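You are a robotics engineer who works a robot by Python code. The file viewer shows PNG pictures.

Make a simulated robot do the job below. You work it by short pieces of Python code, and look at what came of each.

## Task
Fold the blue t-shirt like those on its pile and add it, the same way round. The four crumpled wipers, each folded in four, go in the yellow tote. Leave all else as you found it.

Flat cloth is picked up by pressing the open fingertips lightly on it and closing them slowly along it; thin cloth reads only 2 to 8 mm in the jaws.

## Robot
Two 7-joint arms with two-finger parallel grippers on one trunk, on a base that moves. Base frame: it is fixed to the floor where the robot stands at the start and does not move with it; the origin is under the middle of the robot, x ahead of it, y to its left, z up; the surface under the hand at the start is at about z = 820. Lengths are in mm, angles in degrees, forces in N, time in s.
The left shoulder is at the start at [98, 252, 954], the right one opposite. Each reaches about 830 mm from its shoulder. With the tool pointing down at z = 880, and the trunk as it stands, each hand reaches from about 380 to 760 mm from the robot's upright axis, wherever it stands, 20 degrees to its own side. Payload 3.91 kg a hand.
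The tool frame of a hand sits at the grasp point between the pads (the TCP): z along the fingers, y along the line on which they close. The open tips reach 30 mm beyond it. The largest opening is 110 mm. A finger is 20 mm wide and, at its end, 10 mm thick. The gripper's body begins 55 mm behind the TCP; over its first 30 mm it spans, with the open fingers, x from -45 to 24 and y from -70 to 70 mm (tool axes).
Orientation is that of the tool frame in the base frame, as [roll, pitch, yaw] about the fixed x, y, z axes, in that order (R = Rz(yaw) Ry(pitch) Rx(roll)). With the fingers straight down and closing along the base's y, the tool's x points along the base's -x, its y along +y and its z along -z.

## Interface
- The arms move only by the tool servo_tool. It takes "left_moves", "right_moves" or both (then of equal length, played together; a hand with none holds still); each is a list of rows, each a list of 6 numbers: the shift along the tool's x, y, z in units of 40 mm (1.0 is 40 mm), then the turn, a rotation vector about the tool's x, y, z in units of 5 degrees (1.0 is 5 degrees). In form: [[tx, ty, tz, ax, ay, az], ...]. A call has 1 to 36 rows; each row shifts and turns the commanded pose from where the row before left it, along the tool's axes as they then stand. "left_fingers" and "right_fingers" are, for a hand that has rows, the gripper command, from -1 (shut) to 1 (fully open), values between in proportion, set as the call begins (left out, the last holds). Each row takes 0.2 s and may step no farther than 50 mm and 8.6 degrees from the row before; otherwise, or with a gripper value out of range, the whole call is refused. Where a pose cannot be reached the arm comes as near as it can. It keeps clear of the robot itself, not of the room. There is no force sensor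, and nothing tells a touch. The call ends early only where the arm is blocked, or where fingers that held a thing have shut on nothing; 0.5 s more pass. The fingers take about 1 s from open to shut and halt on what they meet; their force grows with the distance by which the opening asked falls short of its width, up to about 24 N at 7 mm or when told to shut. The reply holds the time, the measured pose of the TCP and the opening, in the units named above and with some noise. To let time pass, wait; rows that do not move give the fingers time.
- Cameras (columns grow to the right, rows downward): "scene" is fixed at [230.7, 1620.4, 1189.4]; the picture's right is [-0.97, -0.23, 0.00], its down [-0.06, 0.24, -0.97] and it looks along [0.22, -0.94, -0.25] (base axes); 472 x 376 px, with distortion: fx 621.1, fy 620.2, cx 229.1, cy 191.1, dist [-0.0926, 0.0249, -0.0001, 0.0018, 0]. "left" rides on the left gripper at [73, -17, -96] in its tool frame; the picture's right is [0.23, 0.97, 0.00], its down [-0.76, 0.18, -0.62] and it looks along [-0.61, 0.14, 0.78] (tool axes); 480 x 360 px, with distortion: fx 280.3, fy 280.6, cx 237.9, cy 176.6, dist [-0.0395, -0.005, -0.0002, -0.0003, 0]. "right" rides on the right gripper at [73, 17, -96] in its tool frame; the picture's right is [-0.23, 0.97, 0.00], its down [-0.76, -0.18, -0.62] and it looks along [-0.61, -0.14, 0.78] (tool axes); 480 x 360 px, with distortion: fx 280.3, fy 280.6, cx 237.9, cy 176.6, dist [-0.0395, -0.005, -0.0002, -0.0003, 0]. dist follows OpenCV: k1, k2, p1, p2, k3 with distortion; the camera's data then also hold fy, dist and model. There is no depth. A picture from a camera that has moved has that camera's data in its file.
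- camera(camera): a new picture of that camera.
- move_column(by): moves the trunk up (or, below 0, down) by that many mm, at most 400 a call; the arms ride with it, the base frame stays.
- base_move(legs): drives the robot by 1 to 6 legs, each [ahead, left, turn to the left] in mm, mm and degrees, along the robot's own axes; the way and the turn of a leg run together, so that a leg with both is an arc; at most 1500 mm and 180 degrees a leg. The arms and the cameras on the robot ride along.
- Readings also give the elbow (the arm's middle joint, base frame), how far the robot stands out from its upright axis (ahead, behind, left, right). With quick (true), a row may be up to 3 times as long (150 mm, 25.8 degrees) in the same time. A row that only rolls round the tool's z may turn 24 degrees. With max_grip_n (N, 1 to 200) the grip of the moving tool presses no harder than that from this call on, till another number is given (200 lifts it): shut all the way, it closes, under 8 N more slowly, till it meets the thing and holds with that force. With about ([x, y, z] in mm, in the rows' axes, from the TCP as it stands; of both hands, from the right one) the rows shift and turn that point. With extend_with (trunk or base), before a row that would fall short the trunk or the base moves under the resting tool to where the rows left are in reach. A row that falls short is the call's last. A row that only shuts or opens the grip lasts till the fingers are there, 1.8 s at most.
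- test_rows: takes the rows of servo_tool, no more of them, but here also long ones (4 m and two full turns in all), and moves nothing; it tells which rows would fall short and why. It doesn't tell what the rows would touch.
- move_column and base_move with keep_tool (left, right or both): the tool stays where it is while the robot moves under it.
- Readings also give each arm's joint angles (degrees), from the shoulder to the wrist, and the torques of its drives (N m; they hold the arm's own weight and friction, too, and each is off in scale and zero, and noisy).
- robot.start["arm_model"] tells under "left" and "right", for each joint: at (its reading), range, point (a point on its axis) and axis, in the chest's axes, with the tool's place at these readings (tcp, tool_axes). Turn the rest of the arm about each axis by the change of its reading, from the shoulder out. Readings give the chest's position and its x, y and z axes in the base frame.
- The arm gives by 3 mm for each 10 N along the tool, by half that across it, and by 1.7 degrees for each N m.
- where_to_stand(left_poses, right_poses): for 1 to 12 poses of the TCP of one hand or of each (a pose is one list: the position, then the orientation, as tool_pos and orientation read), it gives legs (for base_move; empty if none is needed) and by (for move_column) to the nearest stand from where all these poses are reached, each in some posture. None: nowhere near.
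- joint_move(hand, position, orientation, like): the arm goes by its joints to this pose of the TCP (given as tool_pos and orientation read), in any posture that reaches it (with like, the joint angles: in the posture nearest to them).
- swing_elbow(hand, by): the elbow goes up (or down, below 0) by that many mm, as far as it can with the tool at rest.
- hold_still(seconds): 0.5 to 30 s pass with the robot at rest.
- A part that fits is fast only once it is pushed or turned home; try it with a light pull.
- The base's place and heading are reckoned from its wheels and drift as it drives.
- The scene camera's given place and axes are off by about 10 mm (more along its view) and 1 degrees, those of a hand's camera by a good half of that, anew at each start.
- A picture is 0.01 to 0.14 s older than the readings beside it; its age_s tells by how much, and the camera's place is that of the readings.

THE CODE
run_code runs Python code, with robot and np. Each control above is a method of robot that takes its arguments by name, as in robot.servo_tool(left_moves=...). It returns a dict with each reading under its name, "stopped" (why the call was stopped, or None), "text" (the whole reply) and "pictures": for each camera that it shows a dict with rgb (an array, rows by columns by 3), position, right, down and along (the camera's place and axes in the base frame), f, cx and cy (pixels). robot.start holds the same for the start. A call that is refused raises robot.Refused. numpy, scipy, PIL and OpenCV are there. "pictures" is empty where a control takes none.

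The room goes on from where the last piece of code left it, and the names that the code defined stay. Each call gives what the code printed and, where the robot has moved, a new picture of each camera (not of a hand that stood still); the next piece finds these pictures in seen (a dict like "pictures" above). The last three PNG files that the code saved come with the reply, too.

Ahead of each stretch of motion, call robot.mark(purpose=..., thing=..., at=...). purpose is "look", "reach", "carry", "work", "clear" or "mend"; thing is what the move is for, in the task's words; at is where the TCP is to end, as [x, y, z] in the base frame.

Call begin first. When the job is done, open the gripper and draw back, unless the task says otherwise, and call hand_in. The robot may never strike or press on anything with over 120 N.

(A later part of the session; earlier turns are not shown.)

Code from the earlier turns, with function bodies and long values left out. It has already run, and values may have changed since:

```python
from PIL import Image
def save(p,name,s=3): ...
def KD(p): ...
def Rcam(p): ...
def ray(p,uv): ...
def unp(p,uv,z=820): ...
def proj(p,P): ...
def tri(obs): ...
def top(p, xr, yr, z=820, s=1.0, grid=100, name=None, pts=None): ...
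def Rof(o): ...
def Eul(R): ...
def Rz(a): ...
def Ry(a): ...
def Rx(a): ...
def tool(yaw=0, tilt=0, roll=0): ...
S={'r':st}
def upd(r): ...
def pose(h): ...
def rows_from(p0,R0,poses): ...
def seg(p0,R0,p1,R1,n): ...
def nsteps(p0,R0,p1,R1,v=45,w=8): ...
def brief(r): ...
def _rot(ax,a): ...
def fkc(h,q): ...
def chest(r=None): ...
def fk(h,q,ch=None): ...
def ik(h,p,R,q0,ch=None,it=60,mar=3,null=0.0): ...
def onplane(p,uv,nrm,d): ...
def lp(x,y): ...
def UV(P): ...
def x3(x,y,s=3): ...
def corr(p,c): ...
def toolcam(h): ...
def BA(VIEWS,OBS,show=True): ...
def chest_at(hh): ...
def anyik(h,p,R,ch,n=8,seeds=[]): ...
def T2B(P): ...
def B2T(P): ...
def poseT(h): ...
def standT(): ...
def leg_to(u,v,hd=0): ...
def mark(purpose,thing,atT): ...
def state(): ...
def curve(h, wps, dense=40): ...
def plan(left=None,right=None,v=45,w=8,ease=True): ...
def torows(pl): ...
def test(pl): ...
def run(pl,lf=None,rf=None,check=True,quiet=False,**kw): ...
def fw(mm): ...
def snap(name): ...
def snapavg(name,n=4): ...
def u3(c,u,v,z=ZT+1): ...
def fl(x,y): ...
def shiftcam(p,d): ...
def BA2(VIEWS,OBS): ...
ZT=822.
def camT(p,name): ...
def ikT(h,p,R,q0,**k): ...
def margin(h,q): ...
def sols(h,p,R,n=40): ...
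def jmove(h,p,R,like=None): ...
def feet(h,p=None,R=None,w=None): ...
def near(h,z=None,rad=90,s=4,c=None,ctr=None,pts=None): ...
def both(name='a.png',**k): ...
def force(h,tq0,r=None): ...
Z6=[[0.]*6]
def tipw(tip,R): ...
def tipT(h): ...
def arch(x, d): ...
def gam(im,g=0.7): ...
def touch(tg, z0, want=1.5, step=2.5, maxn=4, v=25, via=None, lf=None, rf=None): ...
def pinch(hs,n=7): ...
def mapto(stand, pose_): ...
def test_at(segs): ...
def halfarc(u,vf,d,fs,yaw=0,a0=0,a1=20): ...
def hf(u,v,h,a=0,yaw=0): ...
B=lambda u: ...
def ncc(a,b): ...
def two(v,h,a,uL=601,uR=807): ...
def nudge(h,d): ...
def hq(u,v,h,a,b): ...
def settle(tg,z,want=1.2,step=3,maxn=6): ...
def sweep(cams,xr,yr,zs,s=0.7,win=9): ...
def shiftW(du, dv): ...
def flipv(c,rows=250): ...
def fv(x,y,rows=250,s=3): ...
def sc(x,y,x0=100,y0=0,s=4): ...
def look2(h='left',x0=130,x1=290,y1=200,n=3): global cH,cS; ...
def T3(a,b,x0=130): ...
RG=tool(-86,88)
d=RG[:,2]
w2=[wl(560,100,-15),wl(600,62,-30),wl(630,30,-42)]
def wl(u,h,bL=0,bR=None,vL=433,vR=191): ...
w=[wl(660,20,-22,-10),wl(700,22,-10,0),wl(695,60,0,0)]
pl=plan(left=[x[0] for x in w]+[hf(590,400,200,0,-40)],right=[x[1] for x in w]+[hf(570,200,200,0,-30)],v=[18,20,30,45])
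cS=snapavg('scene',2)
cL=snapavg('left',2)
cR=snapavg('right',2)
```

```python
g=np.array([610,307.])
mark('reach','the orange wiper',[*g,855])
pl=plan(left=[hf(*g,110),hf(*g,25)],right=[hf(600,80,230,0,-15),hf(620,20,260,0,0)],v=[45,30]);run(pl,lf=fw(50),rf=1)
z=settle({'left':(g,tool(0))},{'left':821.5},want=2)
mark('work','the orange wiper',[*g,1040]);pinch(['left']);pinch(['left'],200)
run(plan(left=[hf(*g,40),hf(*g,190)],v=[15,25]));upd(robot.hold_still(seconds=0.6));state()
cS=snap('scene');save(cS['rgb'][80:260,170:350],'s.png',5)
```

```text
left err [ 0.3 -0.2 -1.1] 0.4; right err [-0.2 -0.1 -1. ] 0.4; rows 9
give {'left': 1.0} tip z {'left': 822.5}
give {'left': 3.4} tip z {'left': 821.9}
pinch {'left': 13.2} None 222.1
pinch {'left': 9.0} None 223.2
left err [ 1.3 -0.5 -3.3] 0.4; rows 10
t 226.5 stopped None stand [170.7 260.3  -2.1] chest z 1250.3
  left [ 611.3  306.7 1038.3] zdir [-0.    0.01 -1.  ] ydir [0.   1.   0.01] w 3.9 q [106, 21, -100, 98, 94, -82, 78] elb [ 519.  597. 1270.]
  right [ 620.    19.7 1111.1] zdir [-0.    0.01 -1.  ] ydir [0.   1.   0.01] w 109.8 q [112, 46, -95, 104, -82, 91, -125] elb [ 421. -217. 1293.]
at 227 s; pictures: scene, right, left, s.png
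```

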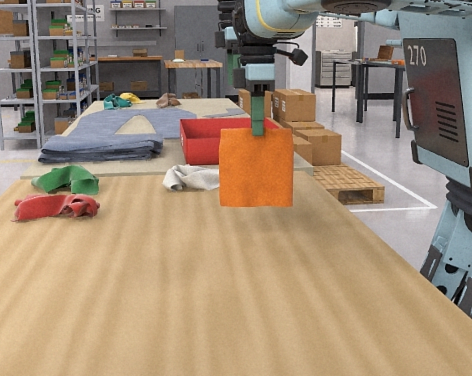

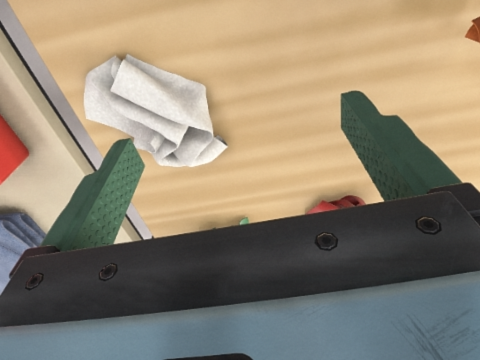

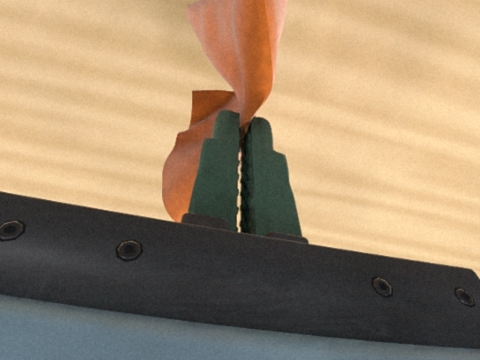

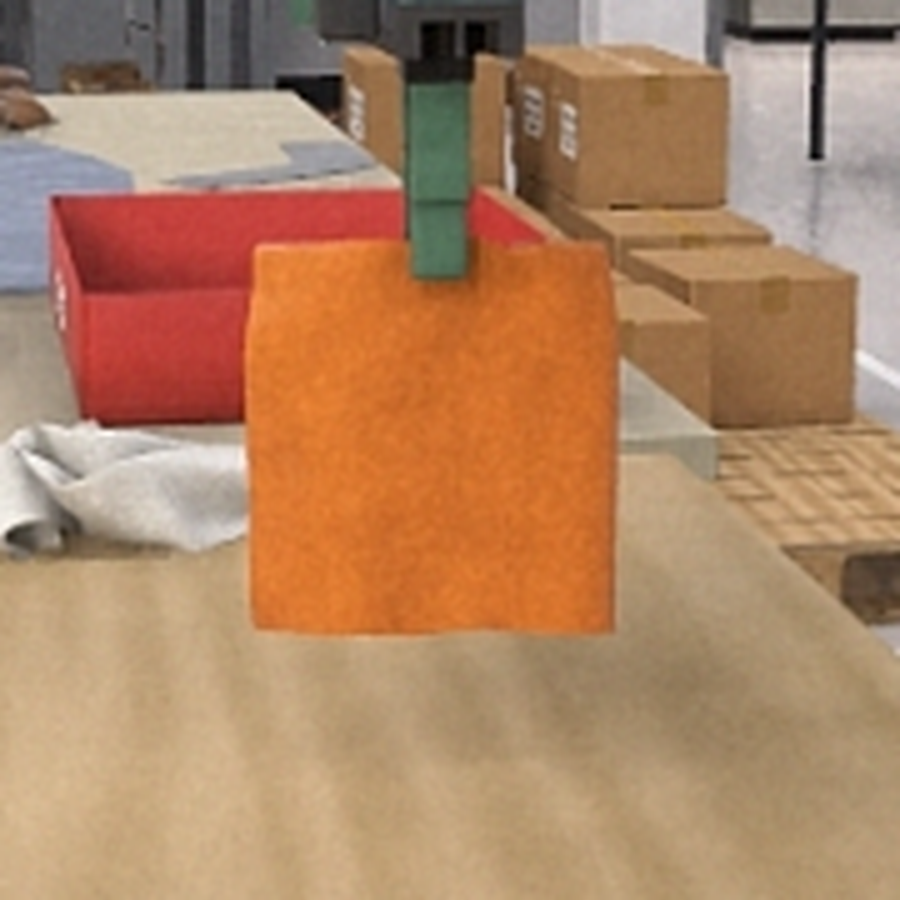

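```python
cL=snapavg('left',2);save(cL['rgb'][:240,120:340],'l.png',4)
print(onplane(cS,[sc(250,630,170,80,5),sc(613,632,170,80,5),sc(255,245,170,80,5)],np.array([0,1.,0]),312).round(0))
```

```text
[[ 687.  312.  877.]
 [ 547.  312.  871.]
 [ 684.  312. 1024.]]
at 228 s; pictures: l.png
```

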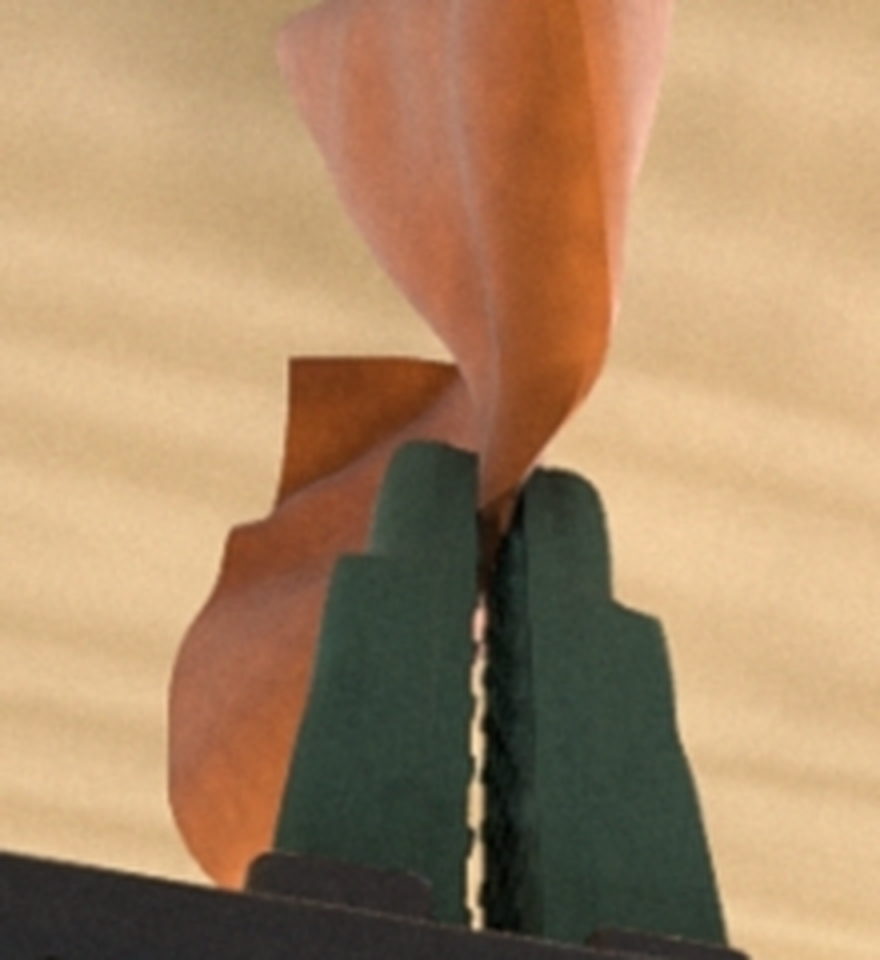

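```python
mark('carry','the orange wiper',[1000,1060,875])
run(plan(left=[hf(630,330,255)],v=35),quiet=True)
upd(robot.base_move(legs=[leg_to(305,950,-25)]));state()
pl=plan(left=[hf(900,1080,260,-8,-8),hf(975,1190,240,-20,0)],v=35)
run(pl);state()
cL=snapavg('left',2)
Image.fromarray(np.hstack([top(cL,(850,1200),(950,1450),z=z_,s=1.4,grid=50) for z_ in(ZT+3,ZT+80)])).save('a.png')
```

```text
t 235.8 stopped None stand [302.6 962.4 -24.9] chest z 1250.4
  left [ 751.2  844.1 1106.5] zdir [-0. -0. -1.] ydir [ 0.4   0.92 -0.  ] w 3.9 q [111, 24, -95, 96, 99, -88, 73] elb [ 754. 1153. 1299.]
  right [ 619.4  562.3 1110.7] zdir [ 0.    0.01 -1.  ] ydir [0.4  0.92 0.01] w 109.8 q [112, 46, -95, 104, -82, 91, -125] elb [ 343.  424. 1292.]
left err [-0.4  1.1 -0.6] 0.3; rows 13
t 239.4 stopped None stand [302.8 962.5 -24.9] chest z 1251.1
  left [ 974.6 1180.9 1089.6] zdir [-0.    0.34 -0.94] ydir [0.   0.94 0.34] w 3.9 q [112, 51, -106, 72, 85, -100, 43] elb [ 733. 1309. 1285.]
  right [ 619.9  562.8 1111. ] zdir [ 0.    0.01 -1.  ] ydir [0.4  0.92 0.01] w 109.8 q [112, 46, -96, 104, -82, 90, -125] elb [ 343.  424. 1293.]
at 240 s; pictures: scene, right, left, a.png
```

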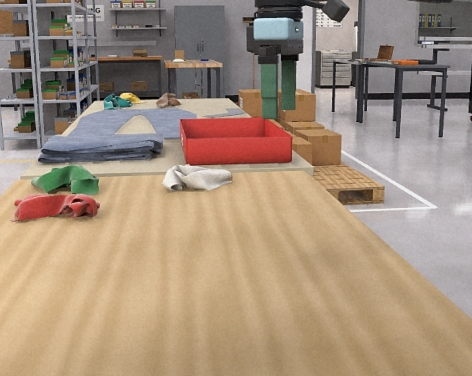

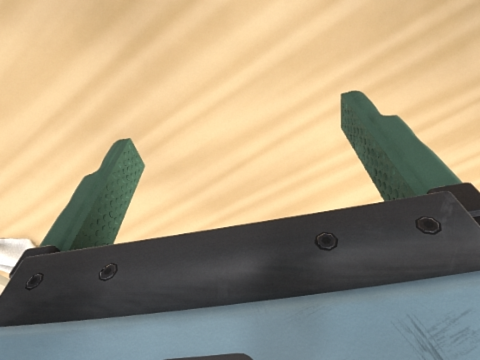

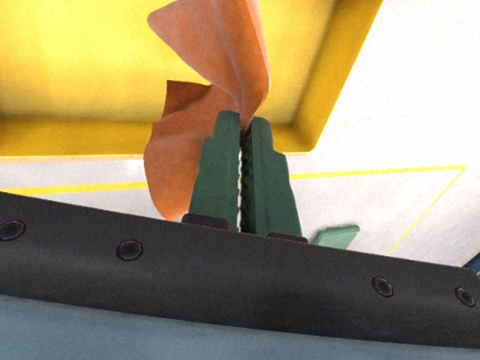

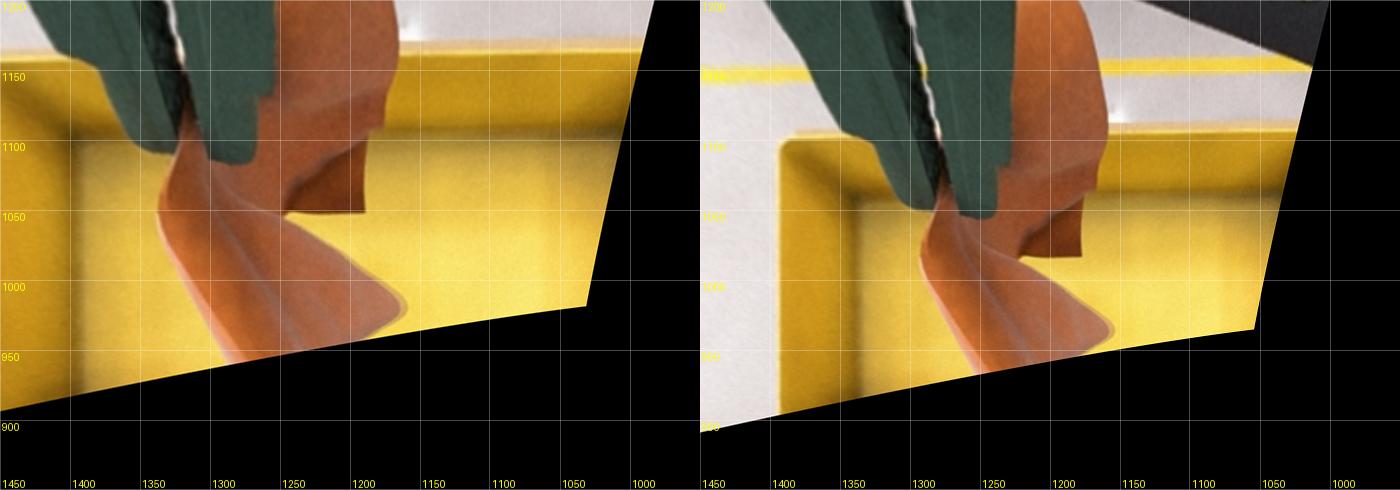

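```python
pl=plan(left=[hf(1000,1280,185,-24),hf(1000,1255,134,-25),hf(1000,1180,88,-24),hf(1000,1112,48,-14),hf(1000,1074,22,-4)],v=[35,22,22,22,18])
run(pl);state()
cL=snapavg('left',2);save(cL['rgb'][:250],'l.png',2)
```

```text
left err [ 0.4 -0.2  0.7] 0.4; rows 17
t 245.4 stopped None stand [302.7 962.6 -24.9] chest z 1250.6
  left [1000.4 1071.7  874.6] zdir [ 0.    0.07 -1.  ] ydir [-0.    1.    0.07] w 3.9 q [86, 33, -98, 44, 89, -72, 38] elb [ 749. 1205. 1167.]
  right [ 619.7  562.9 1111.3] zdir [ 0.    0.01 -1.  ] ydir [0.4  0.92 0.01] w 109.8 q [112, 46, -96, 104, -82, 90, -125] elb [ 343.  424. 1293.]
at 245 s; pictures: scene, left, l.png
```

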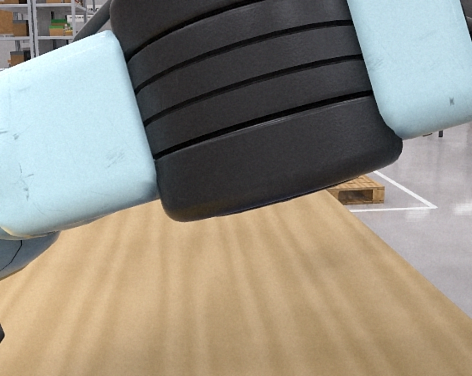

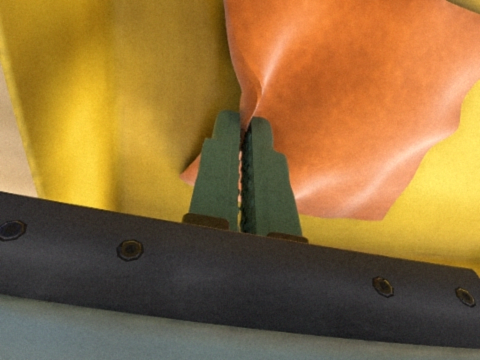

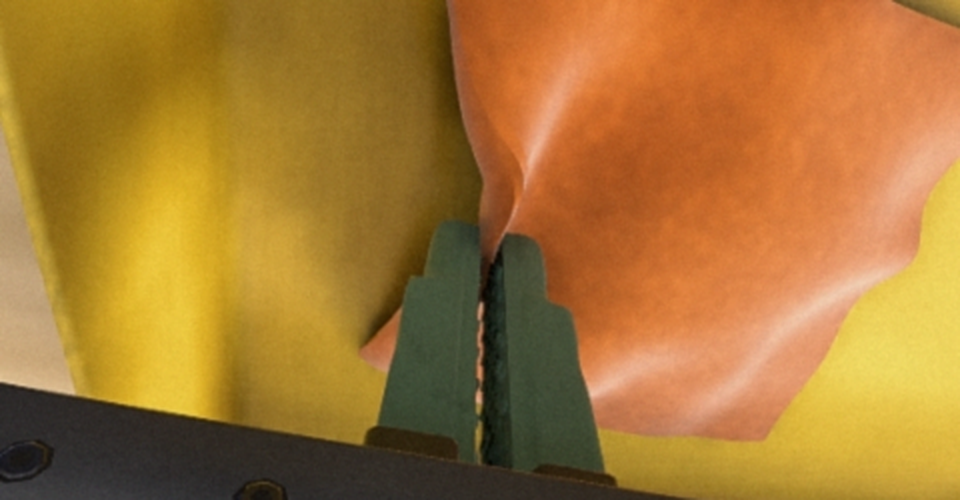

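```python
mark('clear','the orange wiper',[920,1130,1080])
upd(robot.servo_tool(left_moves=Z6,left_fingers=fw(22)))
run(plan(left=[hf(1000,1052,20,-2),hf(998,1052,60,0),hf(980,1080,140,0),hf(910,1140,235,0)],v=[15,25,40,45]));state()
cL=snapavg('left',2);Image.fromarray(top(cL,(880,1130),(990,1300),z=ZT+12,s=3,grid=50)).save('a.png')
```

```text
left err [ 0.   1.5 -0.1] 0.6; rows 10
t 248.3 stopped None stand [302.7 962.6 -24.9] chest z 1250.3
  left [ 910.  1141.5 1086.9] zdir [ 0.01 -0.01 -1.  ] ydir [-0.    1.   -0.01] w 21.9 q [109, 64, -95, 92, 94, -91, 54] elb [ 702. 1372. 1267.]
  right [ 619.6  562.8 1111. ] zdir [ 0.    0.01 -1.  ] ydir [0.4  0.92 0.01] w 109.8 q [112, 46, -95, 104, -82, 90, -125] elb [ 343.  424. 1292.]
at 248 s; pictures: scene, left, a.png
```

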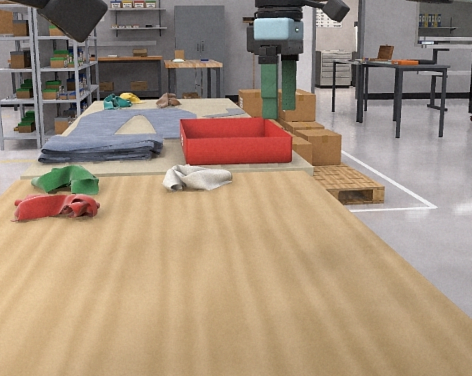

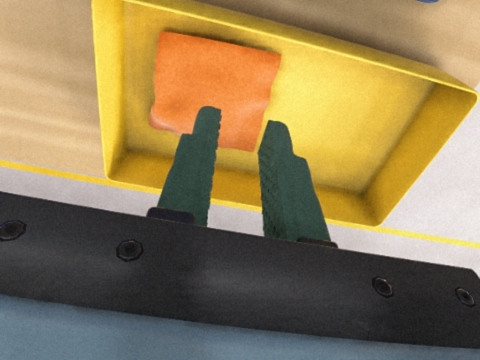

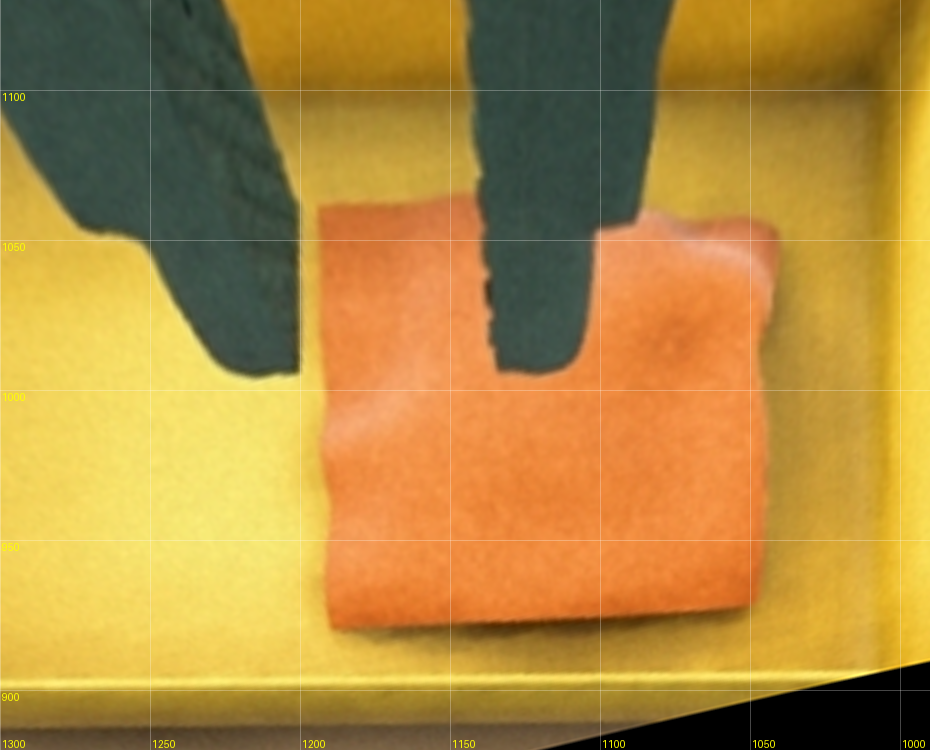

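```python
mark('reach','the white wiper',[640,-100,1000])
upd(robot.base_move(legs=[leg_to(175,225,0)]));state()
pl=plan(left=[hf(660,120,270,0,-60)],right=[hf(600,-110,190,0,0)],v=45)
print(test(pl))
pl=plan(right=[hf(620,-100,190,0,0)],v=45);run(pl);state()
cR=snapavg('right',3);cS=snapavg('scene',4)
Image.fromarray(gam(top(cR,(570,870),(-260,40),z=ZT+15,s=3.3,grid=20),1.6)).save('a.png')
save(gam(cS['rgb'][155:200,155:240],1.6),'s.png',12)
```

```text
t 255.3 stopped None stand [182.3 247.3  -0.5] chest z 1250.1
  left [ 660.5  659.5 1085.8] zdir [ 0.   -0.01 -1.  ] ydir [-0.41  0.91 -0.01] w 21.9 q [108, 64, -95, 92, 94, -91, 53] elb [ 376.  782. 1267.]
  right [ 634.1   12.7 1110.9] zdir [-0.    0.01 -1.  ] ydir [-0.02  1.    0.01] w 109.8 q [112, 46, -95, 104, -82, 91, -125] elb [ 440. -228. 1292.]
every row is in reach
right err [-0.3 -1.3 -0.5] 0.3; rows 4
t 256.6 stopped None stand [182.3 247.2  -0.5] chest z 1250.3
  left [ 660.3  658.9 1086.4] zdir [ 0.   -0.01 -1.  ] ydir [-0.41  0.91 -0.01] w 21.9 q [108, 64, -95, 92, 94, -91, 53] elb [ 376.  782. 1267.]
  right [ 619.7 -101.3 1041.5] zdir [-0.    0.01 -1.  ] ydir [-0.    1.    0.01] w 109.8 q [105, 62, -98, 105, -89, 85, -138] elb [ 374. -287. 1256.]
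at 257 s; pictures: scene, right, left, a.png, s.png
```

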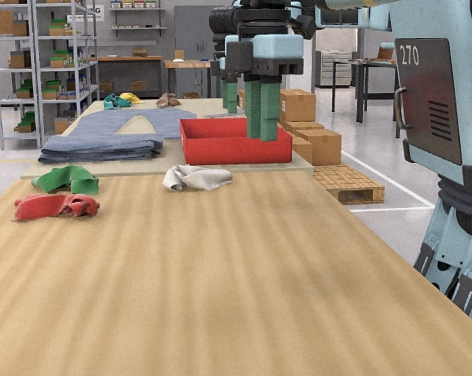

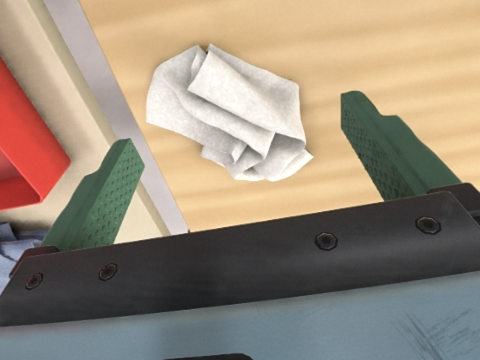

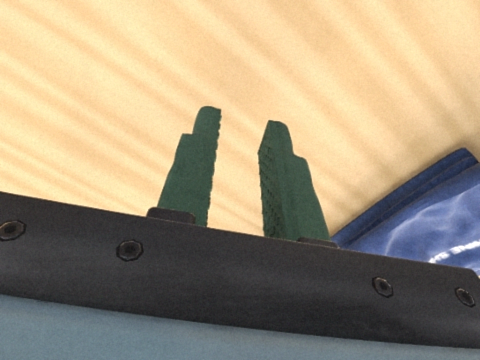

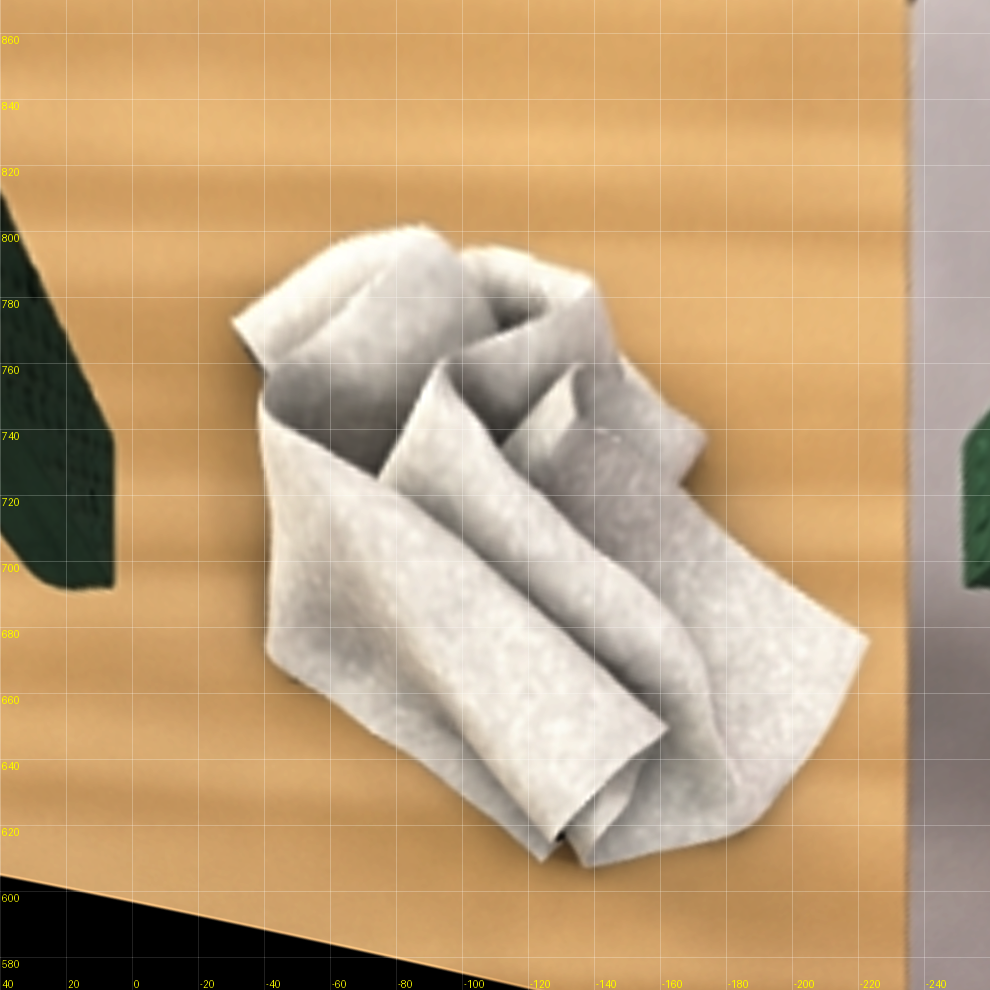

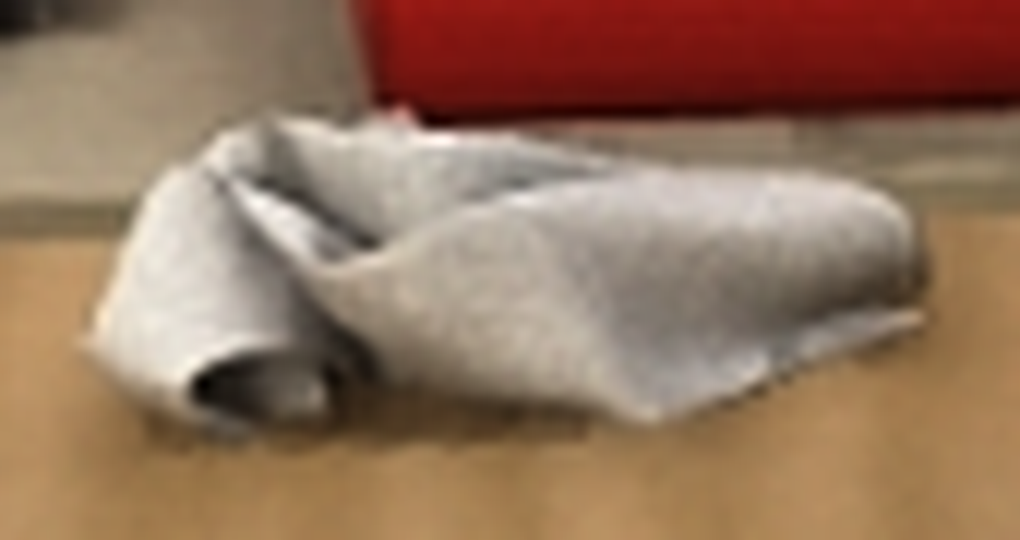

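```python
g=np.array([677,-204.]);Rg=tool(8)
mark('reach','the white wiper',[*g,855])
run(plan(right=[tipw([*g,ZT+110],Rg),tipw([*g,ZT+40],Rg)],v=[45,30]),rf=fw(34));cR0=cR
cR=snapavg('right',3)
Image.fromarray(gam(near('right',rad=70,s=5,c=cR),1.5)).save('a.png');save(gam(cR['rgb'][:250],1.5),'r.png',2.5)
```

```text
right err [0.2 0.1 0.9] 0.4; rows 7
at 258 s; pictures: scene, right, a.png, r.png
```

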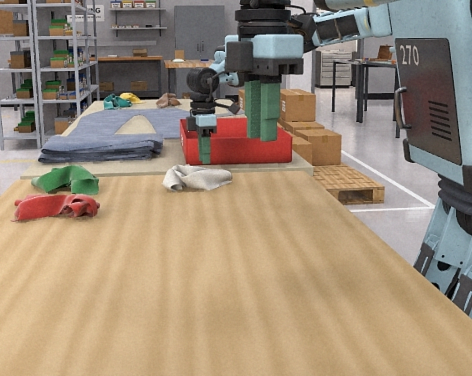

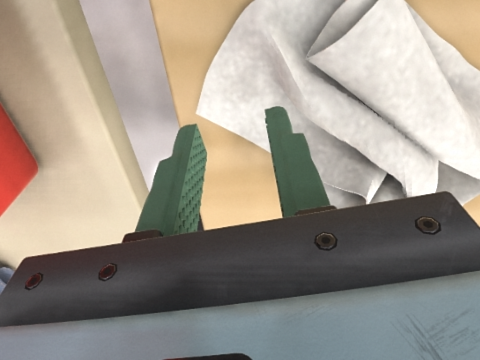

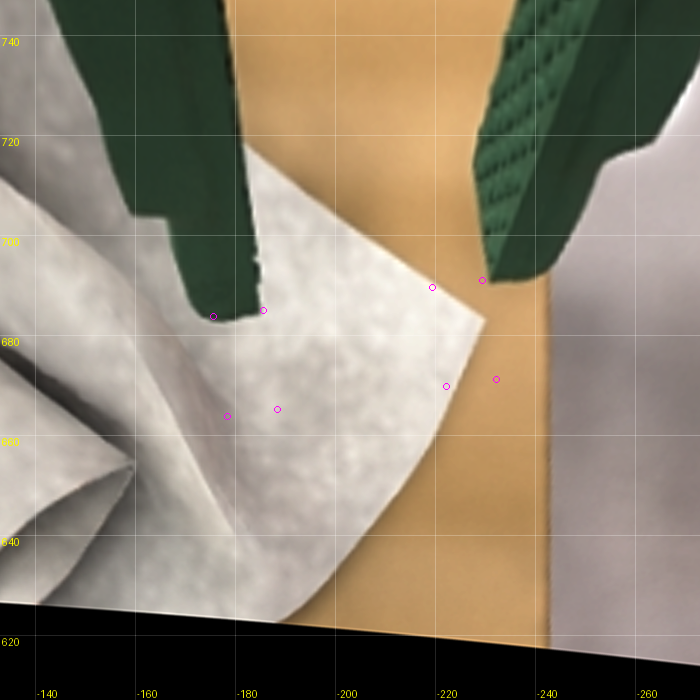

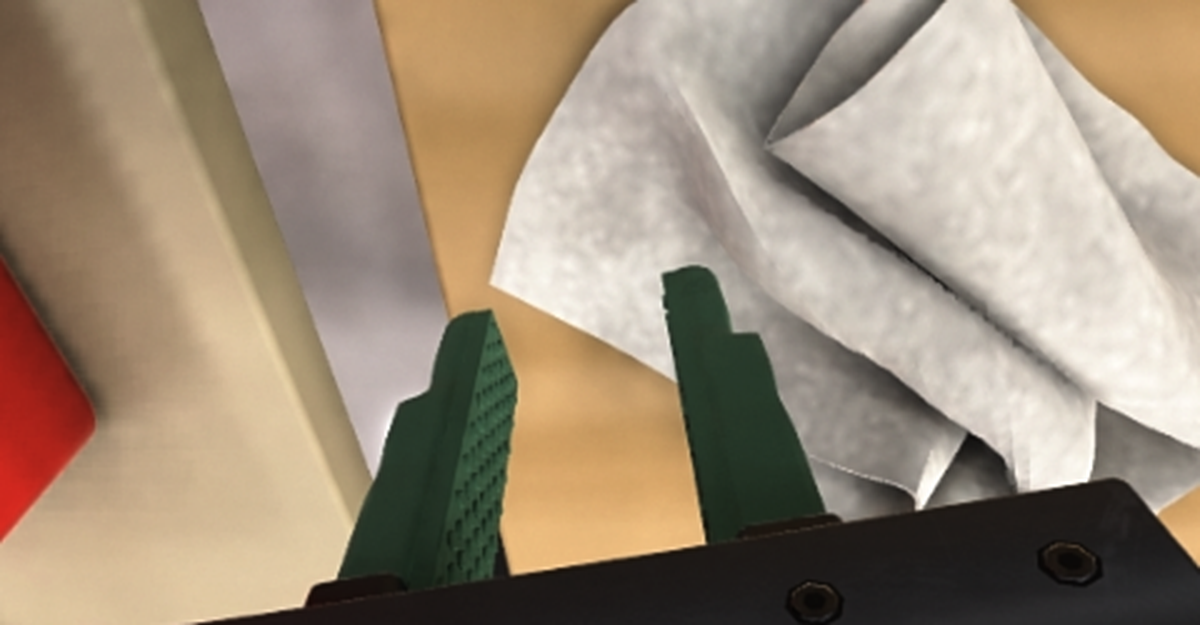

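```python
g=np.array([678.5,-204.])
z=touch({'right':(g,Rg)},{'right':822.5},want=1.8)
mark('work','the white wiper',[690,170,1260]);pinch(['right']);pinch(['right'],200)
VIEWL=tipw([570,480,ZT+290],tool(-68,48))
def hang(g,yaw0,to=(690,170),yaw1=-195,h=410):
    to=np.array(to,float);f=lambda t:g+(to-g)*t;y=lambda t:tool(yaw0+(yaw1-yaw0)*t)
    pL,RL=poseT('left');Ls=seg(pL,RL,*VIEWL,4)
    return plan(right=[tipw([*f(0.1),ZT+120],y(0.05)),tipw([*f(0.45),ZT+330],y(0.3)),tipw([*f(0.8),ZT+h],y(0.7)),tipw([*to,ZT+h],y(1))],left=Ls,v=[25,35,35,30])
if S['r']['right_grip_width']>1:
    if run(hang(g,8),lf=1): upd(robot.hold_still(seconds=1.5))
state();look2()
```

```text
give {'right': np.float64(2.4)} tip z {'right': np.float64(824.9)}
pinch {'right': 2.7} None 261.7
pinch {'right': 2.7} None 262.1
left err [ 0.3 -0.4  0.7] 0.2; right err [-1.3 -0.9 -1.4] 0.1; rows 32
t 270.7 stopped None stand [182.3 247.2  -0.5] chest z 1249.6
  left [ 562.   500.6 1132.6] zdir [ 0.27 -0.69 -0.67] ydir [ 0.93  0.37 -0.  ] w 109.8 q [98, 84, -84, 128, 114, -50, -31] elb [ 271.  826. 1245.]
  right [ 688.9  169.4 1260.1] zdir [ 0.  0. -1.] ydir [-0.26 -0.97 -0.  ] w 2.7 q [131, 13, -104, 69, -60, 95, 68] elb [ 484.  -57. 1407.]
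at 273 s; pictures: scene, right, left, s.png, l.png
```

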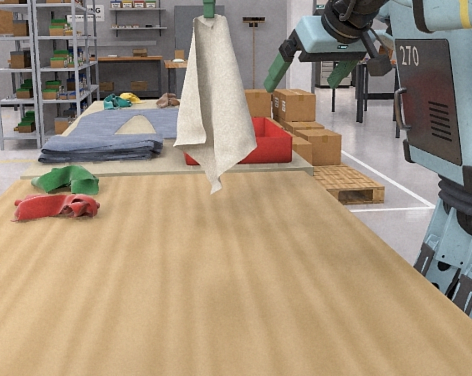

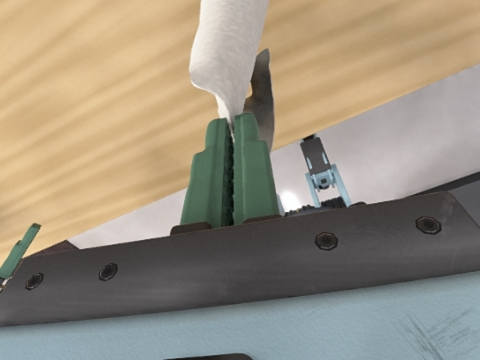

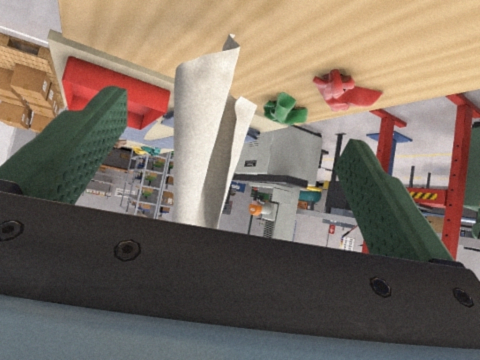

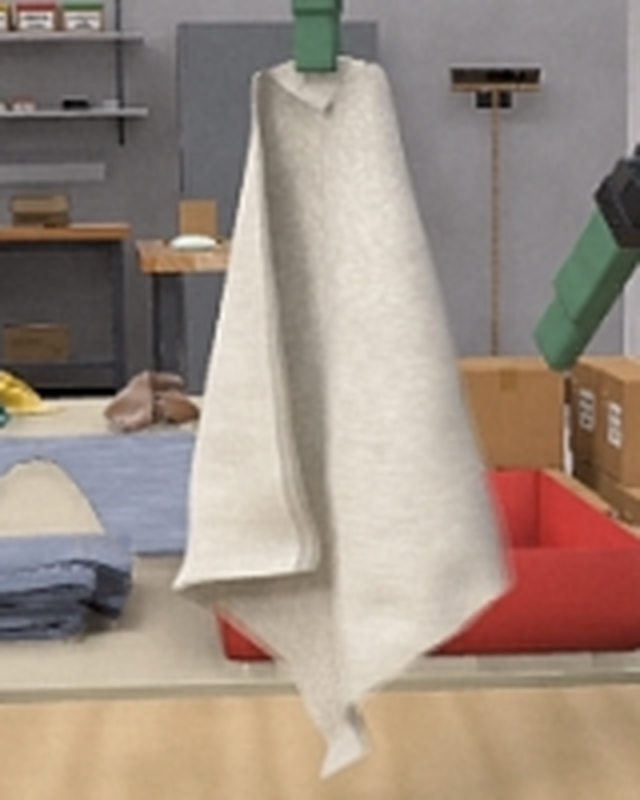

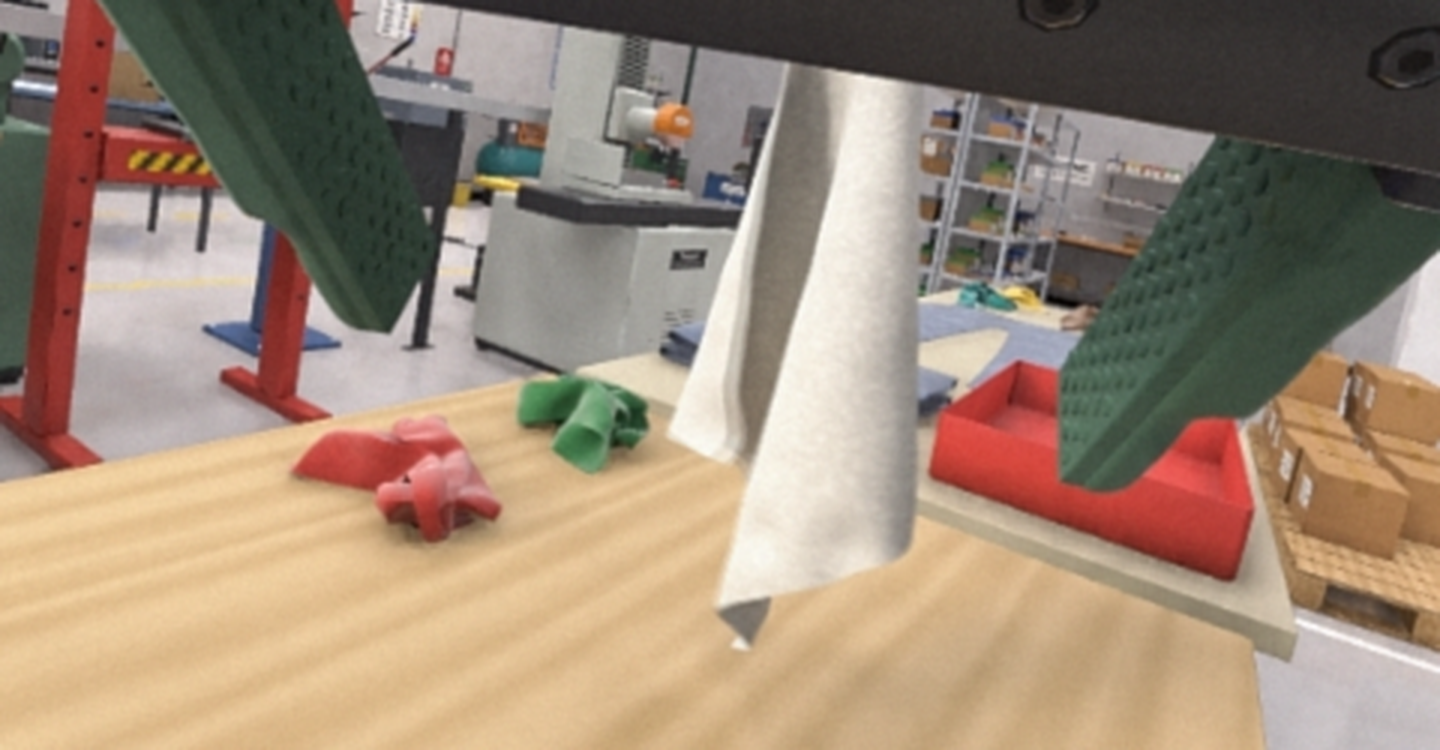

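```python
upd(robot.hold_still(seconds=2))
def look3(box_s=(165,265,100,205),box_l=(200,325,110,230),ss=9,sl=8,n=2):
    global cS,cH,cR,BS,BL
    cS=snapavg('scene',n);cH=snapavg('left',n);cR=snapavg('right',1)
    BS=(box_s[0],box_s[2],ss);BL=(box_l[0],box_l[2],sl)
    save(cS['rgb'][box_s[2]:box_s[3],box_s[0]:box_s[1]],'s.png',ss);save(flipv(cH)[box_l[2]:box_l[3],box_l[0]:box_l[1]],'l.png',sl)
def pS(x,y): return sc(x,y,BS[0],BS[1],BS[2])
def pL_(x,y): a,b=sc(x,y,BL[0],BL[1],BL[2]);return (479-a,249-b)
def T3(a,b):
    P,e=tri([(cS,pS(*a)),(cH,pL_(*b))]);print(a,b,P.round(0),e,'dist',np.linalg.norm(P-tipT('right')).round(0),'right cam',proj(cR,P).round(0));return P
look3()
```

```text
at 277 s; pictures: scene, s.png, l.png
```

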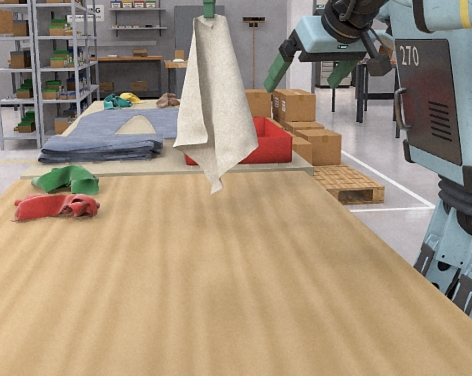

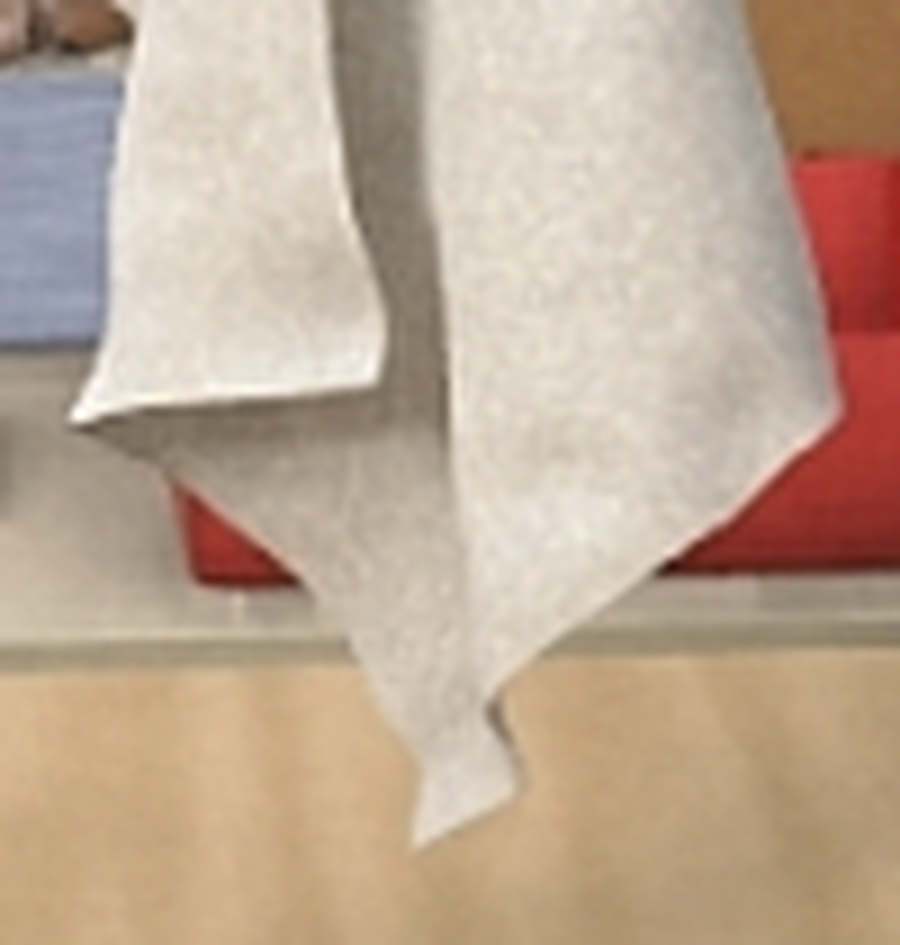

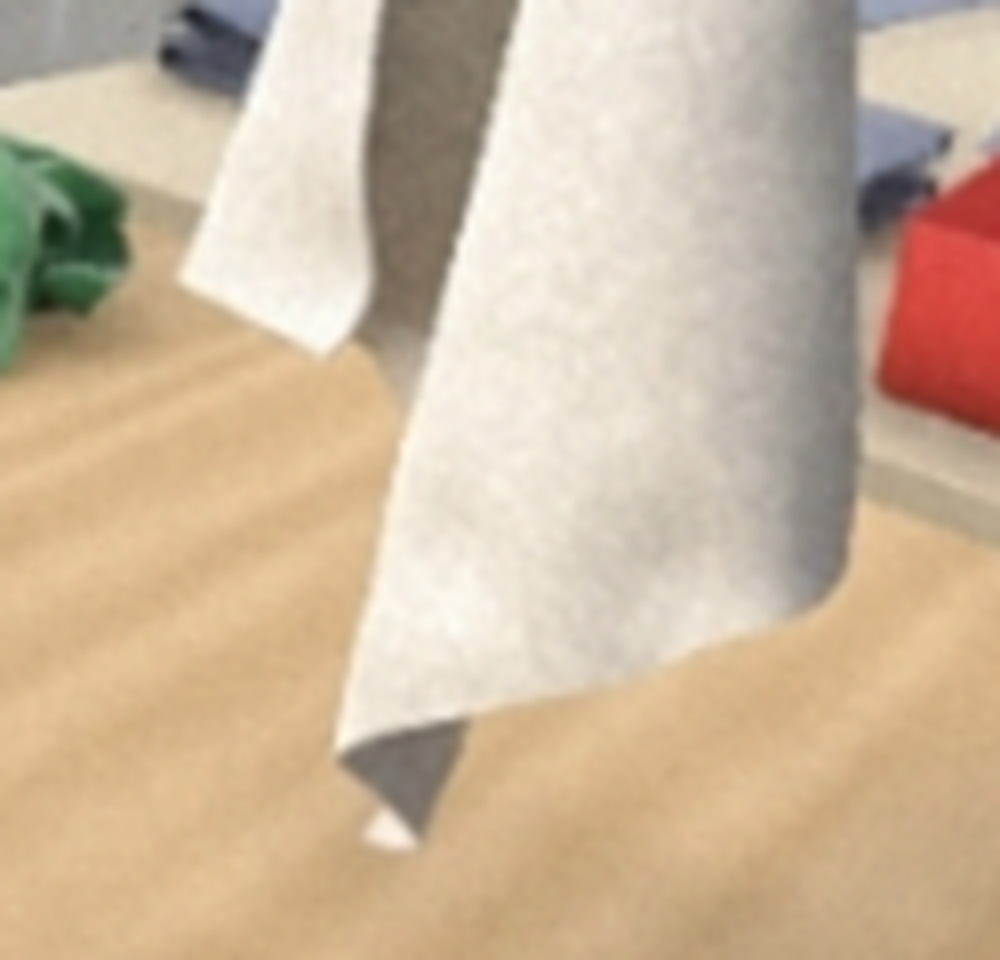

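```python
for a,b in (((378,384),(322,358)),((388,325),(372,290)),((68,420),(180,277)),((480,700),(338,755)),((413,853),(362,842)),((843,412),(845,590)),((335,100),(372,100))): T3(a,b)
print(onplane(cS,[(210,17)],np.array([0,1.,0]),175),tipT('right'))
```

```text
(378, 384) (322, 358) [702. 207. 982.] [array([0. , 0.1]), array([0. , 0.1])] dist 251.0 right cam [[203.  37.]]
(388, 325) (372, 290) [699. 197. 995.] [array([-0.1, -0.2]), array([-0. , -0.3])] dist 237.0 right cam [[211.  37.]]
(68, 420) (180, 277) [771. 154. 966.] [array([0.2, 0.5]), array([0. , 0.6])] dist 277.0 right cam [[214. -47.]]
(480, 700) (338, 755) [680. 212. 909.] [array([0.3, 0.4]), array([0.1, 0.7])] dist 324.0 right cam [[213.  42.]]
(413, 853) (362, 842) [692. 162. 862.] [array([0.2, 0.2]), array([0.1, 0.3])] dist 368.0 right cam [[239.  12.]]
(843, 412) (845, 590) [594. 191. 971.] [array([-0.1, -0.1]), array([-0.1, -0.2])] dist 276.0 right cam [[253. 100.]]
(335, 100) (372, 100) [ 709.  198. 1040.] [array([0.9, 2.9]), array([0. , 3.8])] dist 194.0 right cam [[203.  39.]]
[[ 690.046757    175.         1229.85477439]] [ 688.94506858  169.37232315 1230.1       ]
at 277 s; pictures: none, as the robot has not moved
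```

```python
def pregrasp(P,hd,op,back=45,up=13,side=0,tilt=88):
    global RG,d,nrm,aim
    RG=tool(hd,tilt);d=RG[:,2];nrm=RG[:,1]
    aim=np.array(P,float)+[0,0,up]+nrm*side
    pre=aim-d*back
    pl=plan(left=[tipw(pre-d*100+[-10,0,35],tool(hd+3,tilt-15)),tipw(pre,RG)],v=[45,28])
    return run(pl,lf=fw(op))
P=np.array([702,207,982.])
mark('reach','the white wiper',P+[0,0,13])
pregrasp(P,-72,30,side=2);state()
def look4(gm=1):
    global cL,cR
    cL=snap('left');cR=snap('right')
    save(gam(cL['rgb'][:250,100:400],gm),'l.png',3);save(cR['rgb'][:160,100:320],'r.png',4)
def pl3(x,y): return sc(x,y,100,0,3)
def pr4(x,y): return sc(x,y,100,0,4)
look4();print((proj(cL,P)-[100,0])*3,(proj(cR,P)-[100,0])*4)
```

```text
left err [ 0.9 -1.  -0. ] 0.2; rows 9
t 279.0 stopped None stand [182.3 247.2  -0.5] chest z 1250.3
  left [681.6 277.9 997.6] zdir [ 0.31 -0.95 -0.03] ydir [0.95 0.31 0.  ] w 30.3 q [49, 34, -58, 92, 138, -26, -89] elb [ 394.  665. 1030.]
  right [ 689.   169.3 1260.2] zdir [ 0.  0. -1.] ydir [-0.26 -0.97 -0.  ] w 2.7 q [131, 13, -104, 69, -60, 95, 68] elb [ 484.  -57. 1407.]
[[425.82749056 216.38493855]] [[415.27907364 148.71348677]]
at 279 s; pictures: scene, left, l.png, r.png
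```

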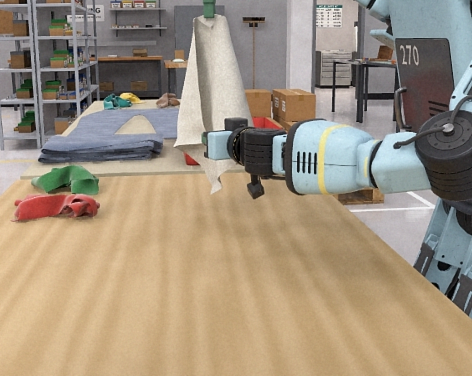

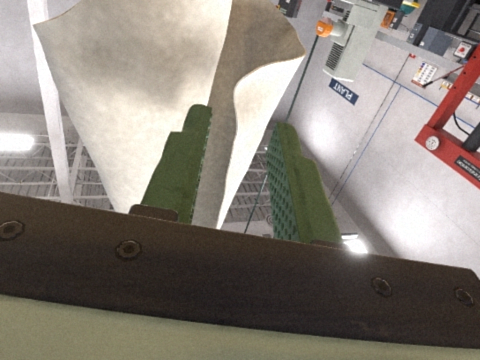

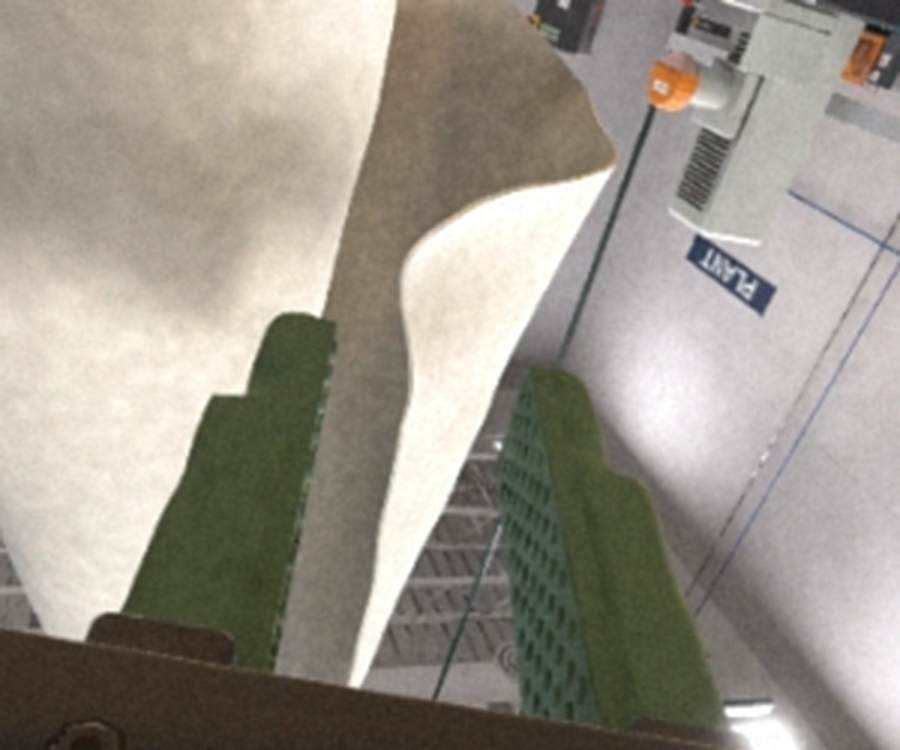

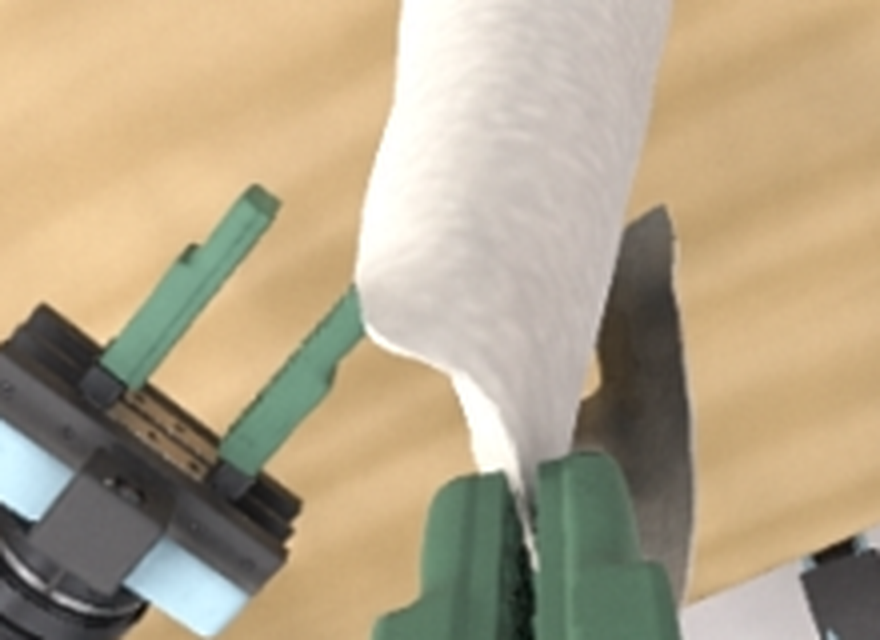

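```python
P2_,e=tri([(cH,pL_(322,358)),(cL,pl3(408,258)),(cS,pS(378,384))]);p,R=poseT('left');print(P2_,e,R.T@(P2_-p))
aim=P2_+[0,0,12]+nrm*2
run(plan(left=[tipw(aim+d*29,RG)],v=18));look4()
```

```text
[699.75792291 213.85403987 985.54577437] [array([0.3, 0.6]), array([ 4.9, -3.9]), array([ 1.5, -1. ])] [ 9.84117161 -2.64567875 66.87477514]
left err [-0.5  0.3  0. ] 0.3; rows 5
at 282 s; pictures: scene, left, l.png, r.png
```

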